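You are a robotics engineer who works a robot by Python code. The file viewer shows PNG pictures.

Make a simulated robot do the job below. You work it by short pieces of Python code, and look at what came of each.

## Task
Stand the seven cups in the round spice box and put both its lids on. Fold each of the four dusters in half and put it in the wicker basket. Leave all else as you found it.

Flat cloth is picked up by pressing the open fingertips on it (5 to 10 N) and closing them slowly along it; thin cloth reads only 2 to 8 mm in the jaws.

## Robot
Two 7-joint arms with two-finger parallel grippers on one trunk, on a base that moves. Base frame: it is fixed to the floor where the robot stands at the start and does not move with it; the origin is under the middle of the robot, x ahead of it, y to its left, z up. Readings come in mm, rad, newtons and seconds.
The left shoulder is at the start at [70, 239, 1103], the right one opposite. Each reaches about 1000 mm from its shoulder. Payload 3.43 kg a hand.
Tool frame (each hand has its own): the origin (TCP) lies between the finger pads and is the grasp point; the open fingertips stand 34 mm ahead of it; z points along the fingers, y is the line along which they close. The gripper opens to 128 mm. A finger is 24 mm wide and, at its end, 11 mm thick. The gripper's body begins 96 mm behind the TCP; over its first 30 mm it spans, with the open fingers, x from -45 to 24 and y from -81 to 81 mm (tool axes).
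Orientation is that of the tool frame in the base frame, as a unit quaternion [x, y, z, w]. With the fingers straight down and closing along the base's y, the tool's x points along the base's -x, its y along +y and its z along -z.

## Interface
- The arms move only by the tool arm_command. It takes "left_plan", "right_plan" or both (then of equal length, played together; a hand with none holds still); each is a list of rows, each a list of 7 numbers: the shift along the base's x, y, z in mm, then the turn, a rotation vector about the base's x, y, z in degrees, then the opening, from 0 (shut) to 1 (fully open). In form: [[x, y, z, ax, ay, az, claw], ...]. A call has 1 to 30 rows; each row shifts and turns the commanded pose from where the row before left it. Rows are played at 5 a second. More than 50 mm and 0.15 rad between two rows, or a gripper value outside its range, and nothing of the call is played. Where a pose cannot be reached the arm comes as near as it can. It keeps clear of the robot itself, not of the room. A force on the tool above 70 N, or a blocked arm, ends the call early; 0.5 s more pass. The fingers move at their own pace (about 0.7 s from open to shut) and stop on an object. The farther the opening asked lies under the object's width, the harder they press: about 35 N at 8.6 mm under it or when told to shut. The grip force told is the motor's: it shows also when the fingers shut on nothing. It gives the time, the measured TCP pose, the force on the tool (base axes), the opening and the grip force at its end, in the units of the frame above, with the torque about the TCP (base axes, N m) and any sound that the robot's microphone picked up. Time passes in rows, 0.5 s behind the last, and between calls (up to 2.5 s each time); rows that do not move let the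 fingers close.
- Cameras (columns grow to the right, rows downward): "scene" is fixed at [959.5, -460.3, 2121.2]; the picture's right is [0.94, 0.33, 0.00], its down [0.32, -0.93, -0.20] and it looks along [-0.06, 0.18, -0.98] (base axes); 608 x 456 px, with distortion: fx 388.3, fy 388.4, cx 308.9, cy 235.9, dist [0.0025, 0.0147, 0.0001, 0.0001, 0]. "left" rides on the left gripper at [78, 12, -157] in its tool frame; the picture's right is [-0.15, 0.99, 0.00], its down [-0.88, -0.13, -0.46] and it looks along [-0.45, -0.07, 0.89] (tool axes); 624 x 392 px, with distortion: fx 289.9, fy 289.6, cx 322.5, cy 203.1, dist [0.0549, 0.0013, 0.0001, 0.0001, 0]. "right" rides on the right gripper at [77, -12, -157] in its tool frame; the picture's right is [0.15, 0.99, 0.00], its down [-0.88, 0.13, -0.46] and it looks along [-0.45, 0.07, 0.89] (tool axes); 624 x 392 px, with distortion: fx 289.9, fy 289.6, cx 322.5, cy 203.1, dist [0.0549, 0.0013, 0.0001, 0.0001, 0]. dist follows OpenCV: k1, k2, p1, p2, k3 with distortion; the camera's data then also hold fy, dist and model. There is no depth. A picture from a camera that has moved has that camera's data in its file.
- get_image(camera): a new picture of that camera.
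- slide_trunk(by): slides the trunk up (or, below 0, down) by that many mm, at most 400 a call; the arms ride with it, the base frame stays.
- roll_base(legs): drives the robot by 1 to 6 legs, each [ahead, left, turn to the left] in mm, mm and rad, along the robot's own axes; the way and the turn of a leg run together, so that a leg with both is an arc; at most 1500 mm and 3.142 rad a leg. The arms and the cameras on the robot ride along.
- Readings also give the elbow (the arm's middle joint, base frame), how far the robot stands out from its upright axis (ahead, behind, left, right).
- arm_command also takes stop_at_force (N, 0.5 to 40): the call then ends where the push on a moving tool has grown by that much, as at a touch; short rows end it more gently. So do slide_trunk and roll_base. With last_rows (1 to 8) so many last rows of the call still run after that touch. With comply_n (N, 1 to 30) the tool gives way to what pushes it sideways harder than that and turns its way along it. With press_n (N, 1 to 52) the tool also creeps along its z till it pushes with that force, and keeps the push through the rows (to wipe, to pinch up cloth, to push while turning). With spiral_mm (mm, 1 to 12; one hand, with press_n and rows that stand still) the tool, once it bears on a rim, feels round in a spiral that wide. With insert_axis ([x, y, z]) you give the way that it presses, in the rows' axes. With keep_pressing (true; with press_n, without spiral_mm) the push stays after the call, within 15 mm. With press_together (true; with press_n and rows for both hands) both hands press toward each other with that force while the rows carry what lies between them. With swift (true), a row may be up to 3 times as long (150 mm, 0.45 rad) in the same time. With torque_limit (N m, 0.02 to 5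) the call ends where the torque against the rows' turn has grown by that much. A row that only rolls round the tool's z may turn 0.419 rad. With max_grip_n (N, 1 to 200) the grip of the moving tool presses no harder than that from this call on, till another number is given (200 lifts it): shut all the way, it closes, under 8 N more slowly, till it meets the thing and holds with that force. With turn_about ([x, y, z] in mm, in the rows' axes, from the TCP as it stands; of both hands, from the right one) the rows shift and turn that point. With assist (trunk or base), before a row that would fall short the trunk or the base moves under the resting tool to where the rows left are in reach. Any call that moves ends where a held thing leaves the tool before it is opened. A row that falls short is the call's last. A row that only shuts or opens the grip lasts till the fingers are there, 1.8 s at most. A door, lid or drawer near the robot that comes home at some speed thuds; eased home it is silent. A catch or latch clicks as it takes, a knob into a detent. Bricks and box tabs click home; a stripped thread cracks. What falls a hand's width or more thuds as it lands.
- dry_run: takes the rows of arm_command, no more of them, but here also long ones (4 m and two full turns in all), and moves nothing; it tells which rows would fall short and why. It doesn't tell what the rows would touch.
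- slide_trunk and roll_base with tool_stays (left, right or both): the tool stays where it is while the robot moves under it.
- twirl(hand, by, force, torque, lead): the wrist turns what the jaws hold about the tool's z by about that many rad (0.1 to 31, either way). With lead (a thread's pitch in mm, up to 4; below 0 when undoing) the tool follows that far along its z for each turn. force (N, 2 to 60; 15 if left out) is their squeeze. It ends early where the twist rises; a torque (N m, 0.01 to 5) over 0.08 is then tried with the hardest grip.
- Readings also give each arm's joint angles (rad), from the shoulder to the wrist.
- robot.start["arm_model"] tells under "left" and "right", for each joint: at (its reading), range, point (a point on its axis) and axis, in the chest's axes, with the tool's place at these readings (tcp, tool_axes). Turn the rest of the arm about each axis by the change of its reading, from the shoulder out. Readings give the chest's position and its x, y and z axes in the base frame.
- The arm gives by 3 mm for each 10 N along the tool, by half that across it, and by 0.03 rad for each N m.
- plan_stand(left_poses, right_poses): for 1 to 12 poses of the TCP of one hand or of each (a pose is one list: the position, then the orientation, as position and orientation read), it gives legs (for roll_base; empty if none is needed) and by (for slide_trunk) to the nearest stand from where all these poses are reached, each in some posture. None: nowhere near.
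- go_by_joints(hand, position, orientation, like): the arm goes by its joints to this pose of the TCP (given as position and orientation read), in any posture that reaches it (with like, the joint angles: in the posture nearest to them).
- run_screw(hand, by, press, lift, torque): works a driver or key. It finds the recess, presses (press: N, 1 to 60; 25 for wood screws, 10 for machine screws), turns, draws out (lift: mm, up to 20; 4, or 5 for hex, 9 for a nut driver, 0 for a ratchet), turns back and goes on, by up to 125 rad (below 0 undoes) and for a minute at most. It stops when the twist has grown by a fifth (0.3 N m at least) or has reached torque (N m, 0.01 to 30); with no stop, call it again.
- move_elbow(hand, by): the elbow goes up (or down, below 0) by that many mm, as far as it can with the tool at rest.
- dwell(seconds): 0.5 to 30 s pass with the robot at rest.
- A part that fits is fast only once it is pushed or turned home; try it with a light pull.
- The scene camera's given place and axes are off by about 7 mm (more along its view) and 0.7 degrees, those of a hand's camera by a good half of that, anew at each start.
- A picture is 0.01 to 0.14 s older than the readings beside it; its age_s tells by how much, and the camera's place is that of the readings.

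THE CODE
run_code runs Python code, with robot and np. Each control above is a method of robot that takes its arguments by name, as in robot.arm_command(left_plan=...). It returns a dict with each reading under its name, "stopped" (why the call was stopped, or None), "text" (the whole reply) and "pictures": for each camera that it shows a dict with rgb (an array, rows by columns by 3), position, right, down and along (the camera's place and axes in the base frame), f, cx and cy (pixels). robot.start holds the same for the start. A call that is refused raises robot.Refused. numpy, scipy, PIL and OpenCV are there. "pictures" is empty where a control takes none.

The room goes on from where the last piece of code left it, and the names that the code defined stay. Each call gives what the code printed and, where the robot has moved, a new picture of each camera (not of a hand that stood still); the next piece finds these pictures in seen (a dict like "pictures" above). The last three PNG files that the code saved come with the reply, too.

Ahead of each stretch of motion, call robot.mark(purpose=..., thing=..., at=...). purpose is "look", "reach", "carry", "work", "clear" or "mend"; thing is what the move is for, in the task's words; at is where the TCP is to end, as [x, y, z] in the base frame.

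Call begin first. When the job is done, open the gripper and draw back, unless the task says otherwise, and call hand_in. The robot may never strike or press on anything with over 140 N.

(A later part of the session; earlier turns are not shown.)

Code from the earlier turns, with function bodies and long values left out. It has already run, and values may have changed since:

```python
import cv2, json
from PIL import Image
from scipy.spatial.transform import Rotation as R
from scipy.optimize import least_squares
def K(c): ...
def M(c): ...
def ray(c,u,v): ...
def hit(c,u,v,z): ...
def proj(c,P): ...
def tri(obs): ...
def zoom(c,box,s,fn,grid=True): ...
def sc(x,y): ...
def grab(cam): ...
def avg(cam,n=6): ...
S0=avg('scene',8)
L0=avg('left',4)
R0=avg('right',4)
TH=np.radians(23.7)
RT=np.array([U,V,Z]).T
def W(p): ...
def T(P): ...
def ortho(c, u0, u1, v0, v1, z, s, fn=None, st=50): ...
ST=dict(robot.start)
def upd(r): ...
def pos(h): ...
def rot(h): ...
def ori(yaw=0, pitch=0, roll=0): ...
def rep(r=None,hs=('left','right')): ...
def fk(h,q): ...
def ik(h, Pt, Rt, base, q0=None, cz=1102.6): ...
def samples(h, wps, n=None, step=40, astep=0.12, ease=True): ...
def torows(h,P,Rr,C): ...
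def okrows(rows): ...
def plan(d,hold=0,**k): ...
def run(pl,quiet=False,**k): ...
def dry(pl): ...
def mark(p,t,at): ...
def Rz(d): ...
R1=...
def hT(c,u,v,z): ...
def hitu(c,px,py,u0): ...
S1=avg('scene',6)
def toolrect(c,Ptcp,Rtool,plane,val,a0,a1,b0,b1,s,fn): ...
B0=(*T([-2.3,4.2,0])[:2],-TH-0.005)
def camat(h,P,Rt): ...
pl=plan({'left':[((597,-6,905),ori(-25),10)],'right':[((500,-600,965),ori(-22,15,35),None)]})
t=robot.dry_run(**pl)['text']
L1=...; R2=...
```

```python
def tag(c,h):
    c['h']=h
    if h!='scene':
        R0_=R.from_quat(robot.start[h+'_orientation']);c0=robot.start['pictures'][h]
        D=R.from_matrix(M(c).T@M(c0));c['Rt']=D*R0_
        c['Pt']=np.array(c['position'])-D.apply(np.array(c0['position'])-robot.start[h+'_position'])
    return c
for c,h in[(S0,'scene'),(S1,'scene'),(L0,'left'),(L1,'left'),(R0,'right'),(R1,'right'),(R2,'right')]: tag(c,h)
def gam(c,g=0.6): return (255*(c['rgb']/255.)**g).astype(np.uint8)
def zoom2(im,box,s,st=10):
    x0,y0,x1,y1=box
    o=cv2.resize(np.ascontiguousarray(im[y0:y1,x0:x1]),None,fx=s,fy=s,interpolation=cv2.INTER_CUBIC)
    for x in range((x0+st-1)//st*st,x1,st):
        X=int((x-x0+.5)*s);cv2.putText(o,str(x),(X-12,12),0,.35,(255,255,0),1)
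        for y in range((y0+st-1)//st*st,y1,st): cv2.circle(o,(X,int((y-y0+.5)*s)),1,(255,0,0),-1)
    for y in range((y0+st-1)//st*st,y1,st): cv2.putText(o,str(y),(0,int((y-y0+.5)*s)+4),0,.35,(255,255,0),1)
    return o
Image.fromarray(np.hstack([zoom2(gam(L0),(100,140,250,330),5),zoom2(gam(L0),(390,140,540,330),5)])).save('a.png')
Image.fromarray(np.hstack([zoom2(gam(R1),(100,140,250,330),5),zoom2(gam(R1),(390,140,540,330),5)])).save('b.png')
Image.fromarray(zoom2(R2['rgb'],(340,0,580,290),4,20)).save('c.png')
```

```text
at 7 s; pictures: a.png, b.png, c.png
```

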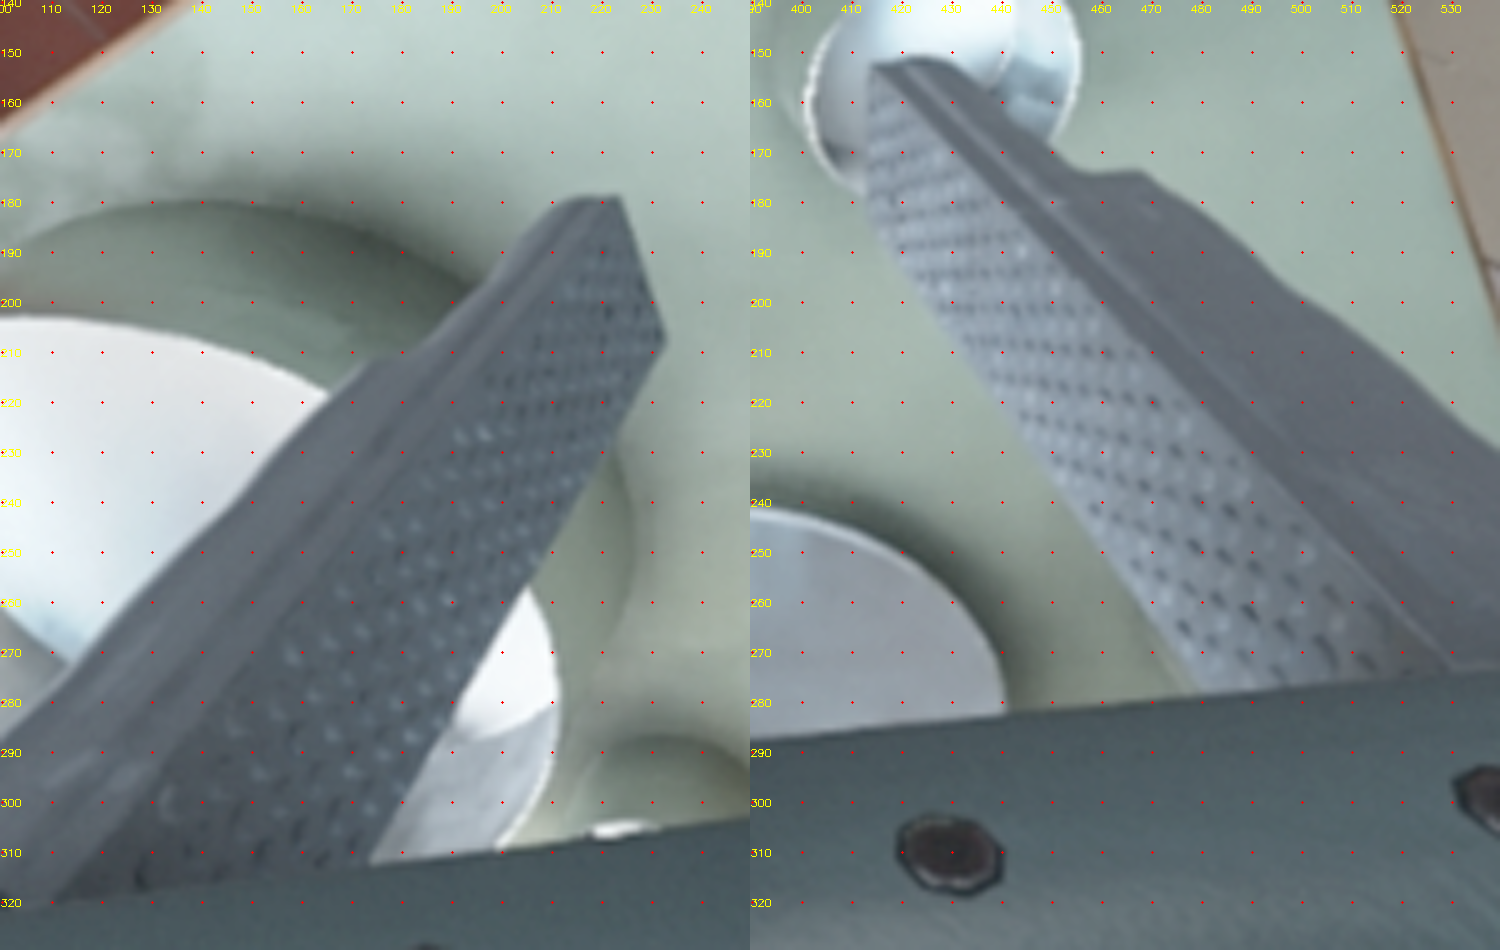

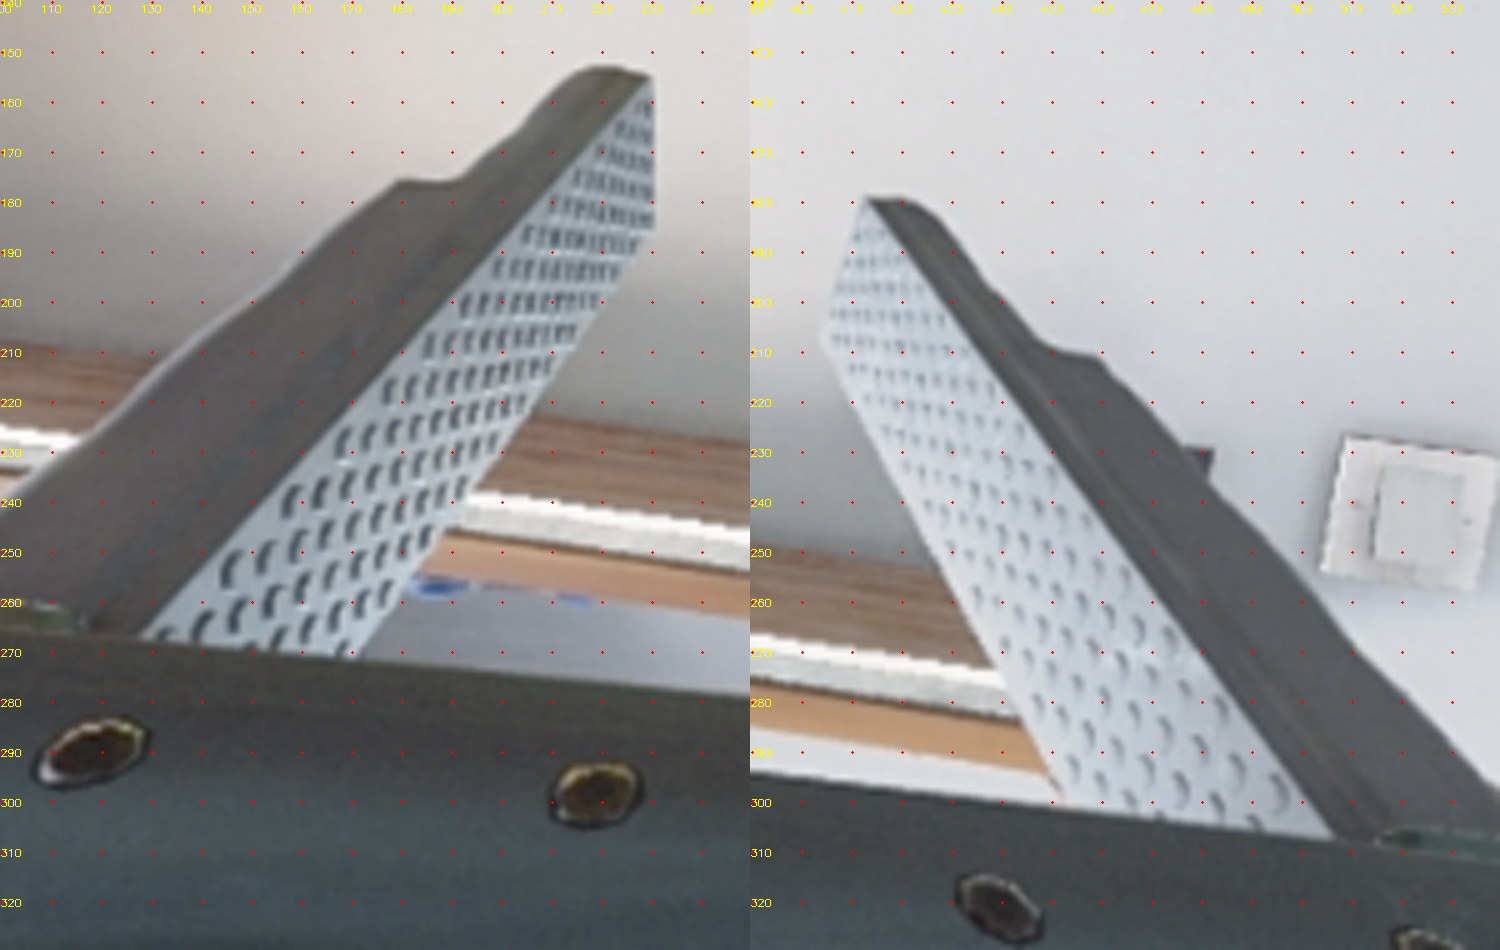

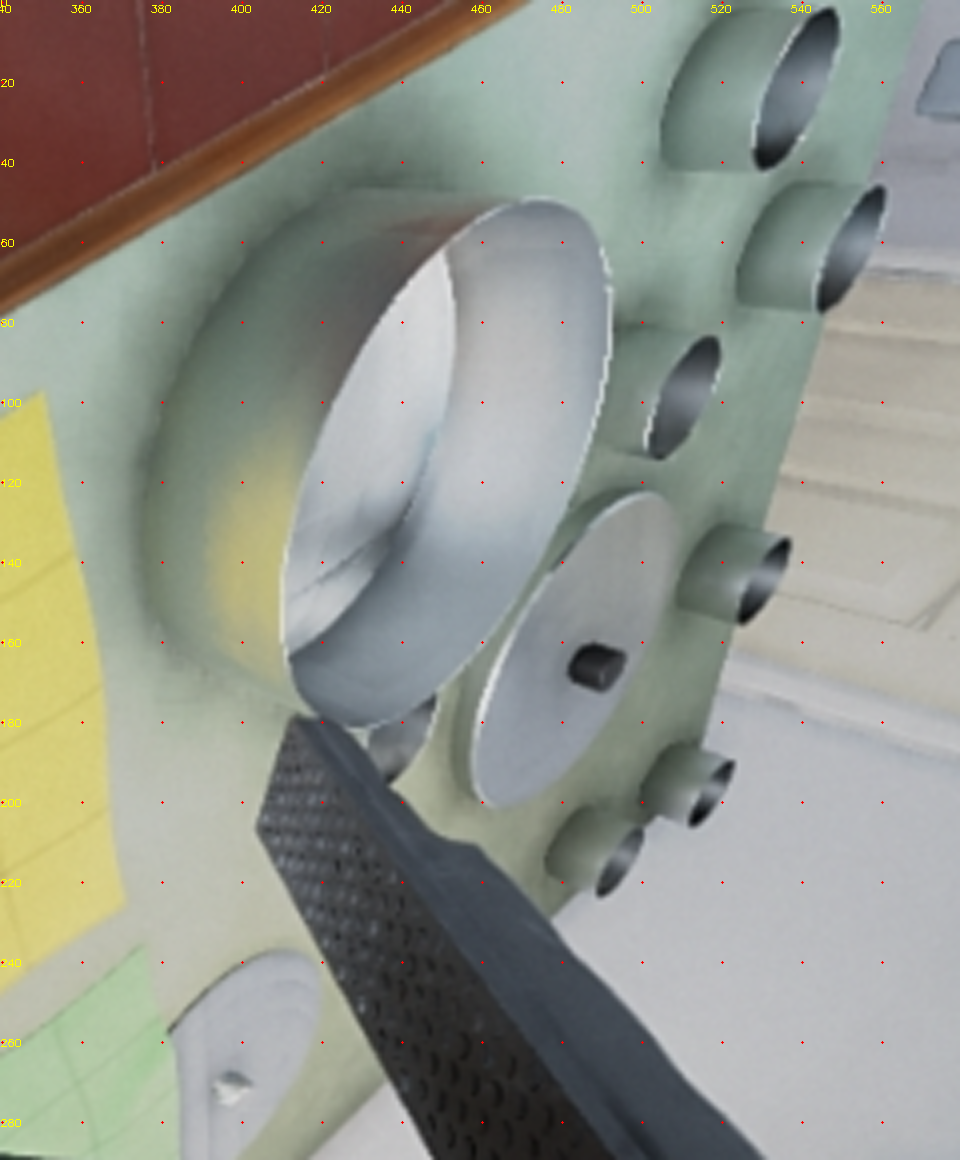

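```python
CAL={'scene':np.zeros(6),'left':np.zeros(6),'right':np.zeros(6)}
def fix(c,cal=None):
    d=(cal or CAL)[c['h']];o=dict(c);Mm=M(c)
    o['position']=np.array(c['position'])+Mm.T@d[:3]
    Mn=R.from_rotvec(np.radians(d[3:])).as_matrix().T@Mm
    o['right'],o['down'],o['along']=Mn;return o
def rays(c,px):
    p=cv2.undistortPoints(np.array(px,float).reshape(-1,1,2),K(c),np.array(c['dist'],float))[:,0]
    return np.c_[p,np.ones(len(p))]@M(c)
def hits(c,px,z):
    d=rays(c,px);o=np.array(c['position']);return (o+d*((z-o[2])/d[:,2])[:,None])@RT
def circ(cu,cv,z,r,a): return np.stack([cu+r*np.cos(a),cv+r*np.sin(a),np.full(len(a),z)],1)@RT.T
AA=np.linspace(0,2*np.pi,241)
def cres(c,px,cu,cv,z,r):
    q=proj(c,circ(cu,cv,z,r,AA));px=np.array(px,float);m=(q[1:]+q[:-1])/2;t=q[1:]-q[:-1];t/=np.linalg.norm(t,axis=1)[:,None]
    i=((px[:,None]-m[None])**2).sum(-1).argmin(1);d=px-m[i];return d[:,0]*t[i,1]-d[:,1]*t[i,0]
PAR={}
def par(n,v,s): PAR[n]=[np.atleast_1d(np.array(v,float)),np.atleast_1d(np.array(v,float)),np.broadcast_to(np.array(s,float),np.atleast_1d(v).shape)]
par('scene',np.zeros(6),[5,5,10,.5,.5,.5]);par('left',np.zeros(6),[2.5,2.5,3,.3,.3,.3]);par('right',np.zeros(6),[2.5,2.5,3,.3,.3,.3])
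par('pad',[12,64,34],[.7,.7,1.5]);par('zt',790,100);par('cupr',30,100);par('cupz',830,100);par('boxr',97,100);par('boxz',860,100)
for n,v in dict(c1=(596,-5),c2=(707,103),c3=(717,-42),c4=(925,120),c5=(785,-275),c6=(1105,-5),c7=(1130,125),box=(630,-290)).items(): par(n,v,500)
OBS=[]   # functions of (p, cams) -> residuals
def o_circ(c,n,px,s=.7,kind=None):
    kind=kind or('box' if n.startswith('box') else 'cup')
    OBS.append((('circ',id(c),n),lambda p,F:cres(F(c),px,*p[n],p[kind+'z'][0],p[kind+'r'][0])/s))
def o_cen(c,n,px,s=.7): OBS.append((('cen',id(c),n),lambda p,F:(proj(F(c),W([*p[n],p['cupz'][0]]))[0]-px)/s))
def o_pt(n,obs,s=.8):
    par(n,T(hit(obs[0][0],*obs[0][1],792))[:2],500)
    for c,px in obs: OBS.append((('pt',id(c),n),lambda p,F,c=c,px=px:(proj(F(c),W([*p[n],p['zt'][0]+2]))[0]-px)/s))
def o_pad(c,tips,lines):
    def f(p,F):
        cc=F(c);o=[];w,g,z=p['pad']
        for (sx,sy),px,lp in zip([(1,-1),(-1,-1),(1,1),(-1,1)],tips,lines):
            o+=list((proj(cc,c['Pt']+c['Rt'].apply([sx*w,sy*g,z]))[0]-px)/.6)
            zz=np.linspace(-100,0,41);q=proj(cc,c['Pt']+c['Rt'].apply(np.c_[np.full(41,sx*w),np.full(41,sy*g),zz]))
            i=min(np.linalg.norm(q-lp,axis=1).argmin(),39);t=q[i+1]-q[i];t/=np.linalg.norm(t);d=lp-q[i];o.append((d[0]*t[1]-d[1]*t[0])/1.)
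        return np.array(o)
    OBS.append((('pad',id(c),c['h']),f))
o_pad(L0,[(224,178.5),(233,207.5),(413.3,152.2),(413,182.5)],[(110,320),(173.5,312),(529,274),(478.5,278)])
o_pad(R1,[(230,154.7),(230.5,185.3),(412.3,178.7),(403.5,207)],[(127,267),(170.5,271),(506.5,307),(453,301)])
o_circ(L0,'c1',[(267.5,123),(295,95),(323.3,123),(297,152)]);o_circ(L0,'c3',[(301.3,221),(326,200),(348.7,220),(326,241)]);o_circ(L0,'c2',[(400.7,162),(433,130),(455.7,150),(415,136.5)])
o_circ(L0,'box',[(40,249),(52,220),(88,203),(130,205),(166,219),(211.5,280),(199,308),(77,305),(50,278)])
o_circ(L1,'c1',[(287.5,158),(324,122.5),(360,157),(316,191),(352,178)]);o_circ(L1,'c2',[(459,202),(508,161),(533,184),(484,223.5)]);o_circ(L1,'box',[(2.5,318),(25,281),(80,265.5),(140,277),(199,308),(25,362)])
o_circ(R2,'box',[(473,49),(492.5,75),(486,112),(460,161),(429,181.3),(410,155),(420,107),(445,66)]);o_circ(R1,'box',[(373.5,31),(390,0),(400,59),(455,69),(520,58),(580,22),(593,0)])
for n,px in dict(c1=(538.5,21.7),c2=(552.2,61.7),c3=(510.3,99),c4=(530.5,144.4),c7=(517.3,197.5),c6=(494.3,214.7)).items(): o_cen(R2,n,px)
o_cen(R1,'c6',(509.8,121.5));o_cen(R1,'c7',(557.7,128.2))
for n,px in dict(c1=sc(197,373),c2=sc(342,227),c3=sc(371,408),c4=sc(639,186),c5=sc(491,687)).items(): o_cen(S0,n,px,.5)
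o_circ(S0,'box',[sc(130,712),sc(272,576),sc(417,712),sc(275,847)],.5)
def sb(x,y): return (220+x/4-.5,180+y/4-.5)
o_pt('Ynl',[(S0,sc(163,935)),(R0,(337,256.5)),(R2,(350.5,97.3))]);o_pt('Yfl',[(S0,sc(531,915)),(R1,(346,34.5)),(R2,(371,226))])
o_pt('Gnl',[(S0,sc(586,903)),(R1,(350,46)),(R2,(375.5,236))]);o_pt('Ym',[(S0,sb(277,236)),(R2,(291,175.5))])
o_pt('Gnr',[(S0,sb(493,371)),(R1,(211.5,30))]);o_pt('Bnl',[(S0,sb(502,419)),(R1,(192,28))]);o_pt('Bnr',[(S0,sb(529,736)),(R1,(59,11))],1.5);o_pt('Ofl',[(S0,sb(458,432)),(R1,(175,16))])
def solve(show=True,only=None):
    ks=[k for k in PAR if only is None or k in only];sz=np.cumsum([0]+[len(PAR[k][0]) for k in ks])
    def un(x):
        p={k:v[0] for k,v in PAR.items()};p.update({k:x[sz[i]:sz[i+1]] for i,k in enumerate(ks)});return p
    def rs(x):
        p=un(x);ch={}
        def F(c):
            if id(c) not in ch: ch[id(c)]=fix(c,p)
            return ch[id(c)]
        return p,[f(p,F) for _,f in OBS]
    def f(x):
        p,r=rs(x);return np.concatenate(r+[(p[k]-PAR[k][1])/PAR[k][2] for k in ks])
    s=least_squares(f,np.concatenate([PAR[k][0] for k in ks]),loss='soft_l1',f_scale=2.,x_scale='jac',max_nfev=25)
    p,r=rs(s.x);sd=np.sqrt(np.diag(np.linalg.pinv(s.jac.T@s.jac)))
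    for i,k in enumerate(ks):
        PAR[k][0]=p[k].copy()
        if show: print(k,p[k].round(2),'+-',sd[sz[i]:sz[i+1]].round(1))
    for k in CAL: CAL[k]=PAR[k][0]
    print([(t[0],t[2],float(np.sqrt((x**2).mean()).round(1))) for (t,_),x in zip(OBS,r) if np.sqrt((x**2).mean())>1.2])
def G(n): v=PAR[n][0];return v[0] if len(v)==1 else v
solve()
```

```text
scene [ 2.69 -1.71 11.74  0.18  1.04 -0.11] +- [5.  4.4 4.9 0.2 0.2 0.2]
left [ 1.64 -2.35  2.72 -0.19  0.3  -0.22] +- [0.4 0.6 0.8 0.1 0.1 0.1]
right [ 1.54 -1.23 -5.41 -0.23 -0.09  0.34] +- [0.3 0.6 0.8 0.1 0.1 0.1]
pad [11.51 63.98 31.92] +- [0.2 0.4 1.1]
zt [778.] +- [1.]
cupr [31.05] +- [0.2]
cupz [819.44] +- [0.8]
boxr [98.63] +- [0.3]
boxz [849.71] +- [0.5]
c1 [600.44  -4.49] +- [0.5 0.4]
c2 [713.48 105.98] +- [0.8 0.7]
c3 [724.43 -42.1 ] +- [0.9 0.7]
c4 [936.6  126.52] +- [2.  2.3]
c5 [ 793.76 -263.21] +- [2.1 2.1]
c6 [1117.86   10.67] +- [5.4 3.4]
c7 [1147.32  143.06] +- [5.8 4.3]
box [ 640.9 -282.2] +- [0.7 0.5]
Ynl [ 550.7  -414.56] +- [1.1 1. ]
Yfl [ 813.3  -421.32] +- [2.1 1.2]
Gnl [ 852.16 -414.24] +- [2.3 1.2]
Ym [ 609.64 -539.02] +- [3.8 1.8]
Gnr [ 847.87 -673.27] +- [2.9 1.9]
Bnl [ 851.23 -712.88] +- [2.9 2.1]
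Bnr [ 853.4  -968.54] +- [4.2 4.6]
Ofl [ 813.42 -721.73] +- [2.7 2. ]
[('circ', 'box', 1.9), ('pt', 'Ym', 15.6), ('pt', 'Ym', 2.8)]
at 7 s; pictures: none, as the robot has not moved
```

```python
OBS[:]=[o for o in OBS if o[0][2]!='Ym'];del PAR['Ym'];solve(show=False);print(G('zt'),G('cupz'),G('cupr'),G('c1'),G('box'),G('boxr'),G('boxz'))
ZG=826
c=G('c1');mark('reach','first cup',(*c,ZG))
pl=plan({'left':[((*c,870),ori(-25),10),((*c,ZG),None,10)]},step=25)
pl['left_plan']+=[[0,0,0,0,0,0,40/128],[0,0,0,0,0,0,40/128]]
r=run(pl,max_grip_n=15);L2=tag(avg('left',4),'left');zoom(L2,(200,80,450,300),4,'a.png')
```

```text
[('circ', 'box', 1.9)]
778.409547328983 819.3888561332477 31.061013932868285 [600.5504232   -4.53979554] [ 641.13984228 -282.19933406] 98.64985540189599 849.6942035404502
left T [599.9  -4.5 827.7] rv [ -0.3  -0.3 -24.7] open 32.1 grip 0.1 F [-0.5 -0.2  4.6] elb [ 565.  334. 1102.]
  | left joints allow a turn about the tool's z of: [4.014, -1.745]
at 14 s; pictures: scene, left, a.png
```

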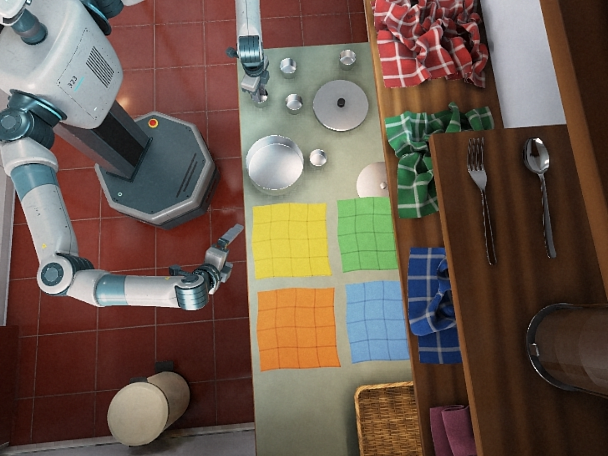

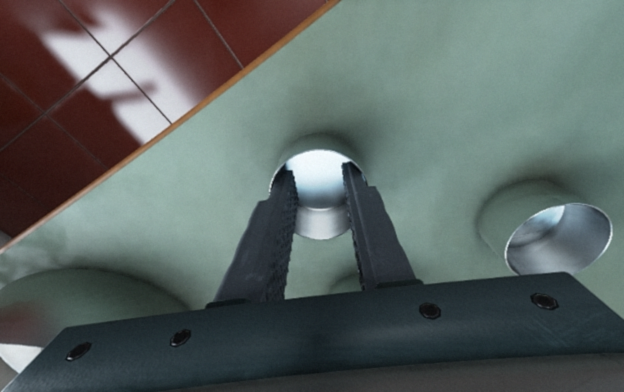

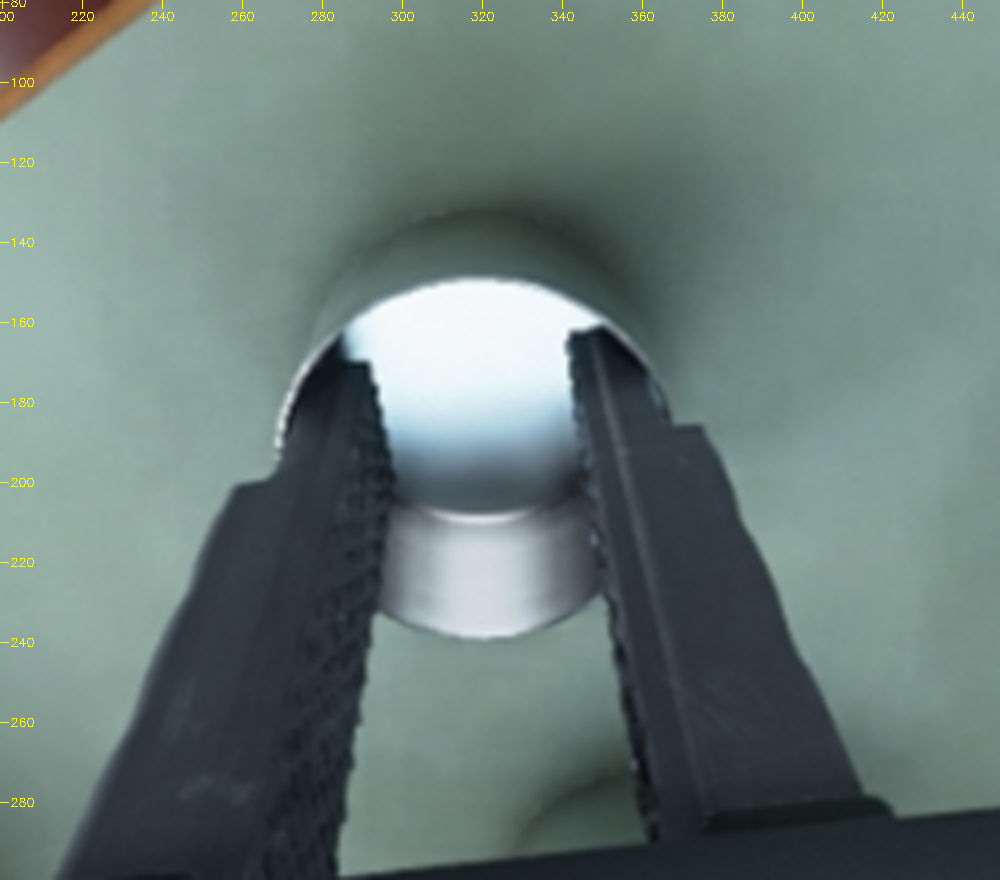

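```python
mark('carry','first cup',(*c,852))
r=run(plan({'left':[((*c,852),ori(-25),40)]},step=10))
L3=tag(avg('left',4),'left')
Image.fromarray(np.hstack([zoom2(L2['rgb'],(250,120,390,260),5),zoom2(L3['rgb'],(250,120,390,260),5)])).save('a.png')
```

```text
left T [600.8  -4.1 850.6] rv [ -0.1  -0.1 -25.2] open 32.3 grip 0.2 F [-0.6 -0.4 -0.7] elb [ 565.  335. 1112.]
  | left joints allow a turn about the tool's z of: [4.014, -1.745]
at 16 s; pictures: scene, left, a.png
```

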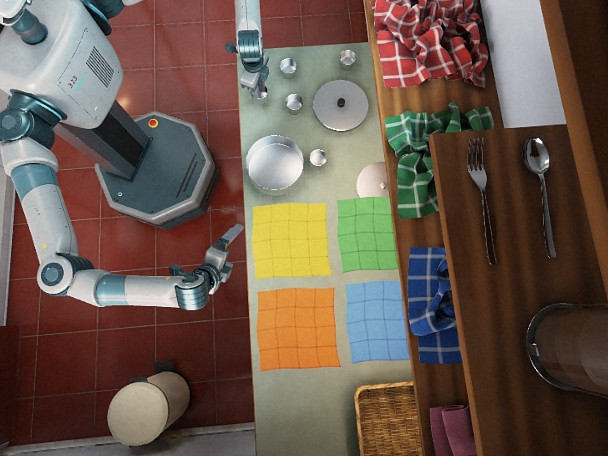

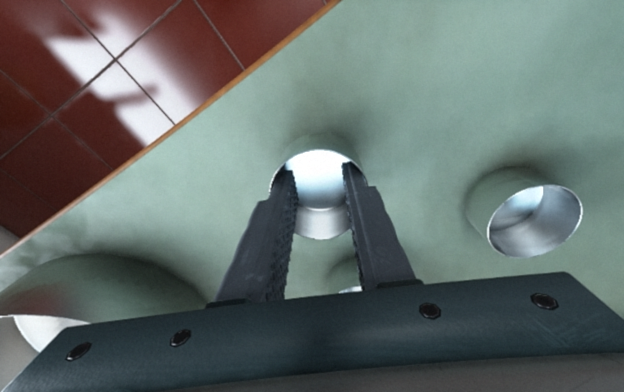

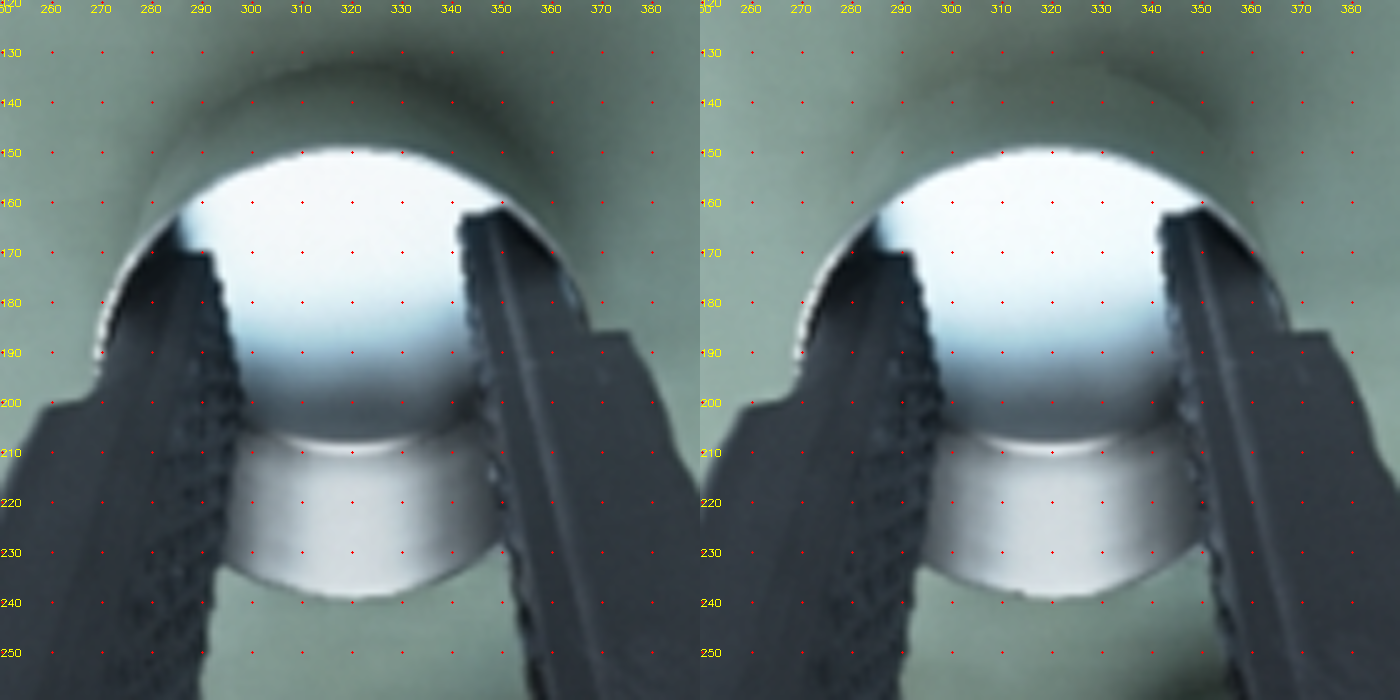

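```python
RR=65.
def slot(a): return G('box')+(0 if a is None else RR*np.array([np.cos(np.radians(a)),np.sin(np.radians(a))]))
s=slot(120);mark('carry','first cup',(*s,829))
pl=plan({'left':[((601,-50,905),ori(-25),40),((*s,915),ori(-25),40)]},step=35)
r=run(pl)
L4=tag(avg('left',4),'left');R3=tag(avg('right',4),'right')
def overlay(c,circles,box=None,s=2,fn='a.png',pts=None):
    f=fix(c);H,Wd=c['rgb'].shape[:2];box=box or(0,0,Wd,H);x0,y0,x1,y1=box
    o=cv2.resize(np.ascontiguousarray(c['rgb'][y0:y1,x0:x1]),None,fx=s,fy=s,interpolation=cv2.INTER_CUBIC)
    for cc in circles:
        for q in proj(f,circ(*cc,np.linspace(0,6.283,int(max(24,cc[3]*.8))))):
            if abs(q).max()<5000: cv2.circle(o,(int((q[0]-x0+.5)*s),int((q[1]-y0+.5)*s)),1,(255,0,0),-1)
    if pts is not None:
        for q in pts: cv2.circle(o,(int((q[0]-x0+.5)*s),int((q[1]-y0+.5)*s)),1,(0,0,255),-1)
    if fn: Image.fromarray(o).save(fn)
    return o
def inhand(h='left',dz=8.): p=T(pos(h));return (p[0],p[1],p[2]-dz,G('cupr'))
overlay(L4,[(*G('box'),G('boxz'),G('boxr')),inhand()],(100,60,520,330),3);_=overlay(R3,[(*G('box'),G('boxz'),G('boxr')),inhand()],(380,0,624,220),4,'b.png')
```

```text
left T [ 609.1 -226.2  914.9] rv [  0.5   0.  -25.2] open 32.3 grip 0.0 F [-0.5  0.1 -0.5] elb [ 580.  112. 1152.]
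  | left joints allow a turn about the tool's z of: [4.014, -1.92]
at 20 s; pictures: scene, left, a.png, b.png
```

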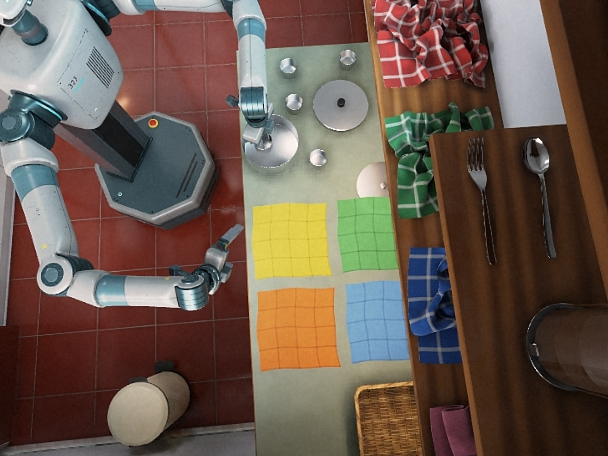

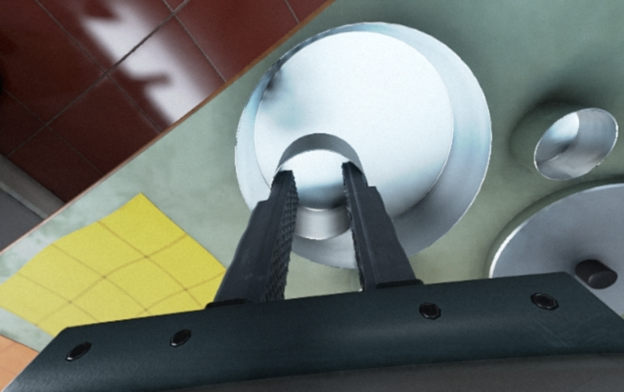

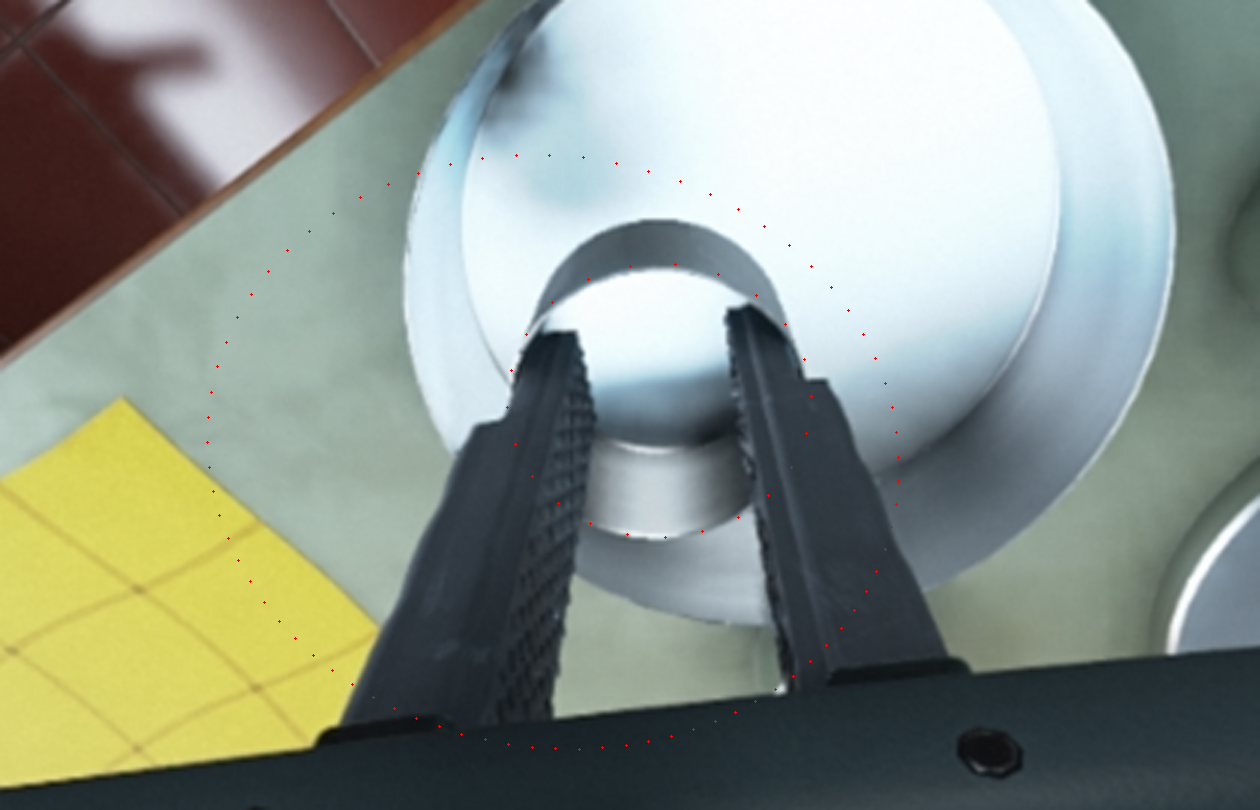

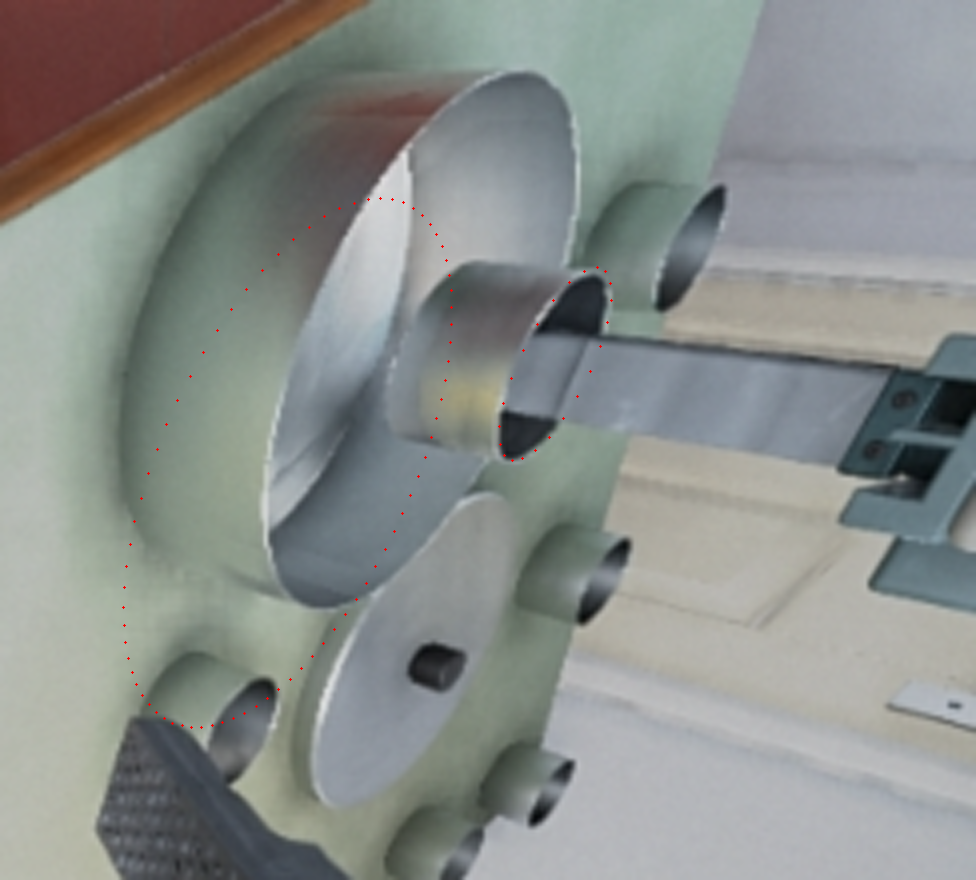

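```python
from scipy.ndimage import map_coordinates
def edges(c,cc,w=3.,n=120,minstr=6,mask=None):
    f=fix(c);a=np.linspace(0,2*np.pi,n,endpoint=False);q=proj(f,circ(*cc,a));q2=proj(f,circ(*cc,a+.01));t=q2-q;t/=np.linalg.norm(t,axis=1)[:,None]
    nr=np.c_[t[:,1],-t[:,0]];ce=q.mean(0);nr*=np.sign(((q-ce)*nr).sum(1))[:,None]
    im=c['rgb'].astype(float);H,Wd=im.shape[:2];d=np.arange(-w-1,w+1.01,.25);out=[]
    for i in range(n):
        if not(3<q[i,0]<Wd-4 and 3<q[i,1]<H-4): continue
        pp=q[i]+d[:,None,None]*nr[i]+np.array([-1,0,1])[None,:,None]*t[i]
        pr=np.stack([map_coordinates(im[...,k],[pp[...,1],pp[...,0]],order=1,mode='nearest').mean(1) for k in range(3)],1)
        if c['h']!='scene' and pr.sum(1).min()<(mask or 0): continue
        g=np.linalg.norm(pr[8:]-pr[:-8],axis=1);j=g.argmax()
        if g[j]>minstr and 0<j<len(g)-1: out.append(q[i]+d[j+4]*nr[i])
    return np.array(out)
def fitc(c,px,z,r=None,x0=None):
    P=hits(fix(c),px,z)[:,:2];x0=P.mean(0) if x0 is None else x0
    if r is None:
        s=least_squares(lambda x:np.linalg.norm(P-x[:2],axis=1)-x[2],[*x0,np.linalg.norm(P-x0,axis=1).mean()],loss='cauchy',f_scale=.5);return s.x,np.median(abs(s.fun))
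    s=least_squares(lambda x:np.linalg.norm(P-x,axis=1)-r,x0,loss='cauchy',f_scale=.5);return np.r_[s.x,r],np.median(abs(s.fun))
x,e=fitc(L4,[(235,155),(365,22),(491.5,138),(450,229),(345,268),(260,82)],G('boxz'));print(x,e)
eL=edges(L4,(x[0],x[1],G('boxz'),x[2]),mask=200);x,e=fitc(L4,eL,G('boxz'));print(x,e,len(eL))
par('box2',x[:2],500)
eR=edges(R3,(x[0],x[1],G('boxz'),x[2]),w=2);print(fitc(R3,eR,G('boxz')))
S2=tag(avg('scene',6),'scene')
o_circ(L4,'box2',eL[::3],1.2);o_circ(R3,'box2',eR[::4],1.5)
o_circ(L4,'c3',[(534.5,160),(596,107.5),(617.3,128),(558,180)]);o_circ(L2,'c2',[(505.5,252),(583,204),(612,228),(531,215)]);o_circ(L3,'c2',[(486.5,228),(552,184.5),(582.5,210),(519,257)])
OBS.append((('pt',id(L4),'Ynl'),lambda p,F:(proj(F(L4),W([*p['Ynl'],p['zt'][0]+2]))[0]-(140.3,191.5))/.8))
solve()
overlay(L4,[(*G('box2'),G('boxz'),G('boxr')),inhand()],(200,10,520,300),4,pts=eL);_=overlay(R3,[(*G('box2'),G('boxz'),G('boxr')),inhand()],(380,0,624,220),4,'b.png',pts=eR)
_=ortho(fix(S2),480,1050,-450,250,G('boxz'),1.6,'c.png')
```

```text
[ 631.08902518 -200.91879838   99.04880272] 0.18861218295749893
[ 630.5833108  -200.97986583   99.18017474] 0.22349832796834335 101
(array([ 629.3978658 , -203.26059522,   97.87474508]), np.float64(0.8217769742034733))
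scene [ 3.48 -1.41 13.69  0.21  1.05 -0.17] +- [5.2 4.4 5.  0.2 0.2 0.2]
left [ 1.55 -2.63  3.3  -0.27  0.32 -0.24] +- [0.3 0.6 0.5 0.1 0.1 0.1]
right [ 1.47 -1.3  -5.19 -0.25 -0.07  0.34] +- [0.3 0.5 0.7 0.1 0.1 0.1]
pad [11.5  63.88 31.92] +- [0.1 0.4 1.1]
zt [778.4] +- [0.8]
cupr [30.91] +- [0.1]
cupz [819.27] +- [0.6]
boxr [98.8] +- [0.2]
boxz [849.54] +- [0.4]
c1 [600.67  -4.58] +- [0.5 0.4]
c2 [713.47 106.  ] +- [0.7 0.5]
c3 [724.75 -42.52] +- [0.7 0.6]
c4 [936.77 126.78] +- [2.  2.3]
c5 [ 794.3  -262.94] +- [2.1 2. ]
c6 [1119.32   11.66] +- [5.  3.3]
c7 [1148.92  144.38] +- [5.4 4.2]
box [ 641.5  -282.05] +- [0.6 0.4]
Ynl [ 550.44 -414.64] +- [0.7 0.7]
Yfl [ 813.33 -421.22] +- [2.  1.1]
Gnl [ 852.24 -414.13] +- [2.1 1.2]
Gnr [ 848.15 -672.94] +- [2.8 1.9]
Bnl [ 851.54 -712.53] +- [2.9 2. ]
Bnr [ 853.66 -967.95] +- [4.1 4.4]
Ofl [ 813.69 -721.39] +- [2.6 2. ]
box2 [ 630.64 -200.86] +- [0.5 0.4]
[('circ', 'box', 1.9), ('circ', 'box', 1.2)]
at 23 s; pictures: a.png, b.png, c.png
```

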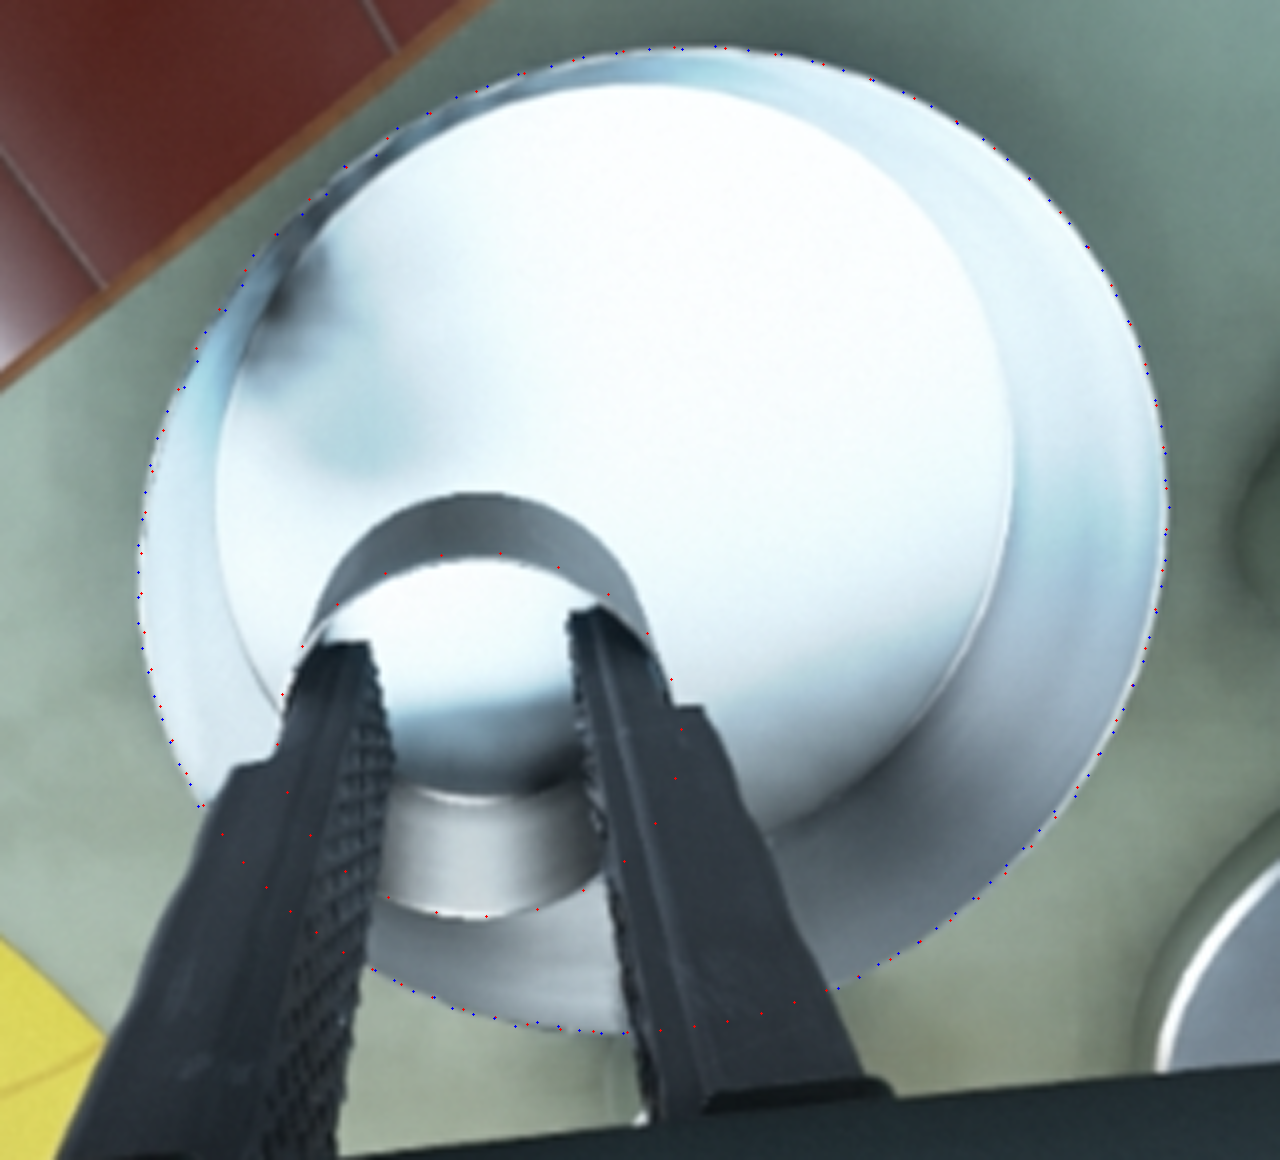

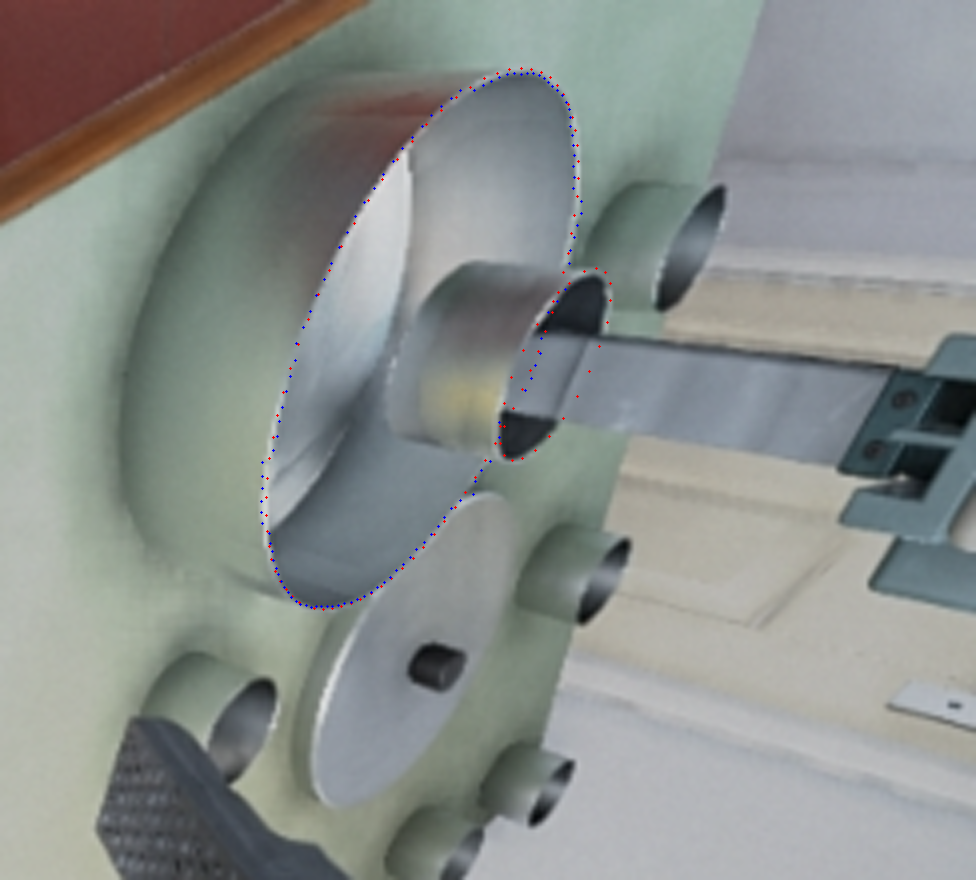

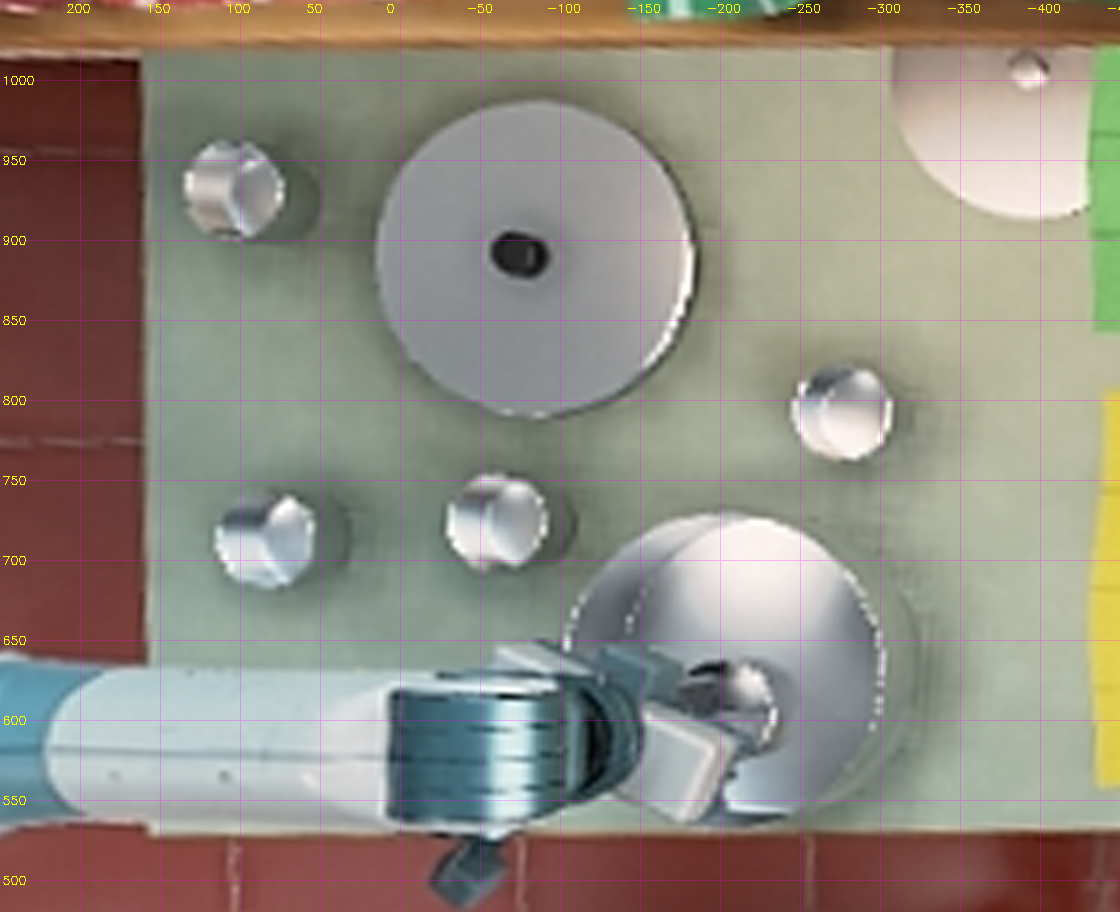

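```python
BOX=G('box2').copy()
def slot(a): return BOX+(0 if a is None else RR*np.array([np.cos(np.radians(a)),np.sin(np.radians(a))]))
def still(op,n=1): return [[0,0,0,0,0,0,op/128]]*n
s=slot(240);mark('carry','first cup',(*s,829.5))
pl=plan({'left':[((*s,895),ori(-25),40),((*s,829.5),None,40)]},step=20,hold=1)
r=run(pl)
if not r['stopped'] and abs(ST['left_force'][2])<8:
    mark('clear','first cup',(*s,829.5));r=run({'left_plan':still(13)})
L5=tag(avg('left',4),'left')
_=overlay(L5,[(*BOX,G('boxz'),G('boxr')),(*s,G('cupz')+1.5,G('cupr'))],(200,10,600,300),3)
```

```text
left T [ 598.  -257.4  839. ] rv [ -0.6  -0.1 -24.6] open 32.7 grip 0.0 F [ 0.3  2.4 20.9] elb [ 577.   84. 1106.]
  | left joints allow a turn about the tool's z of: [4.014, -1.745]
at 25 s; pictures: scene, left, a.png
```

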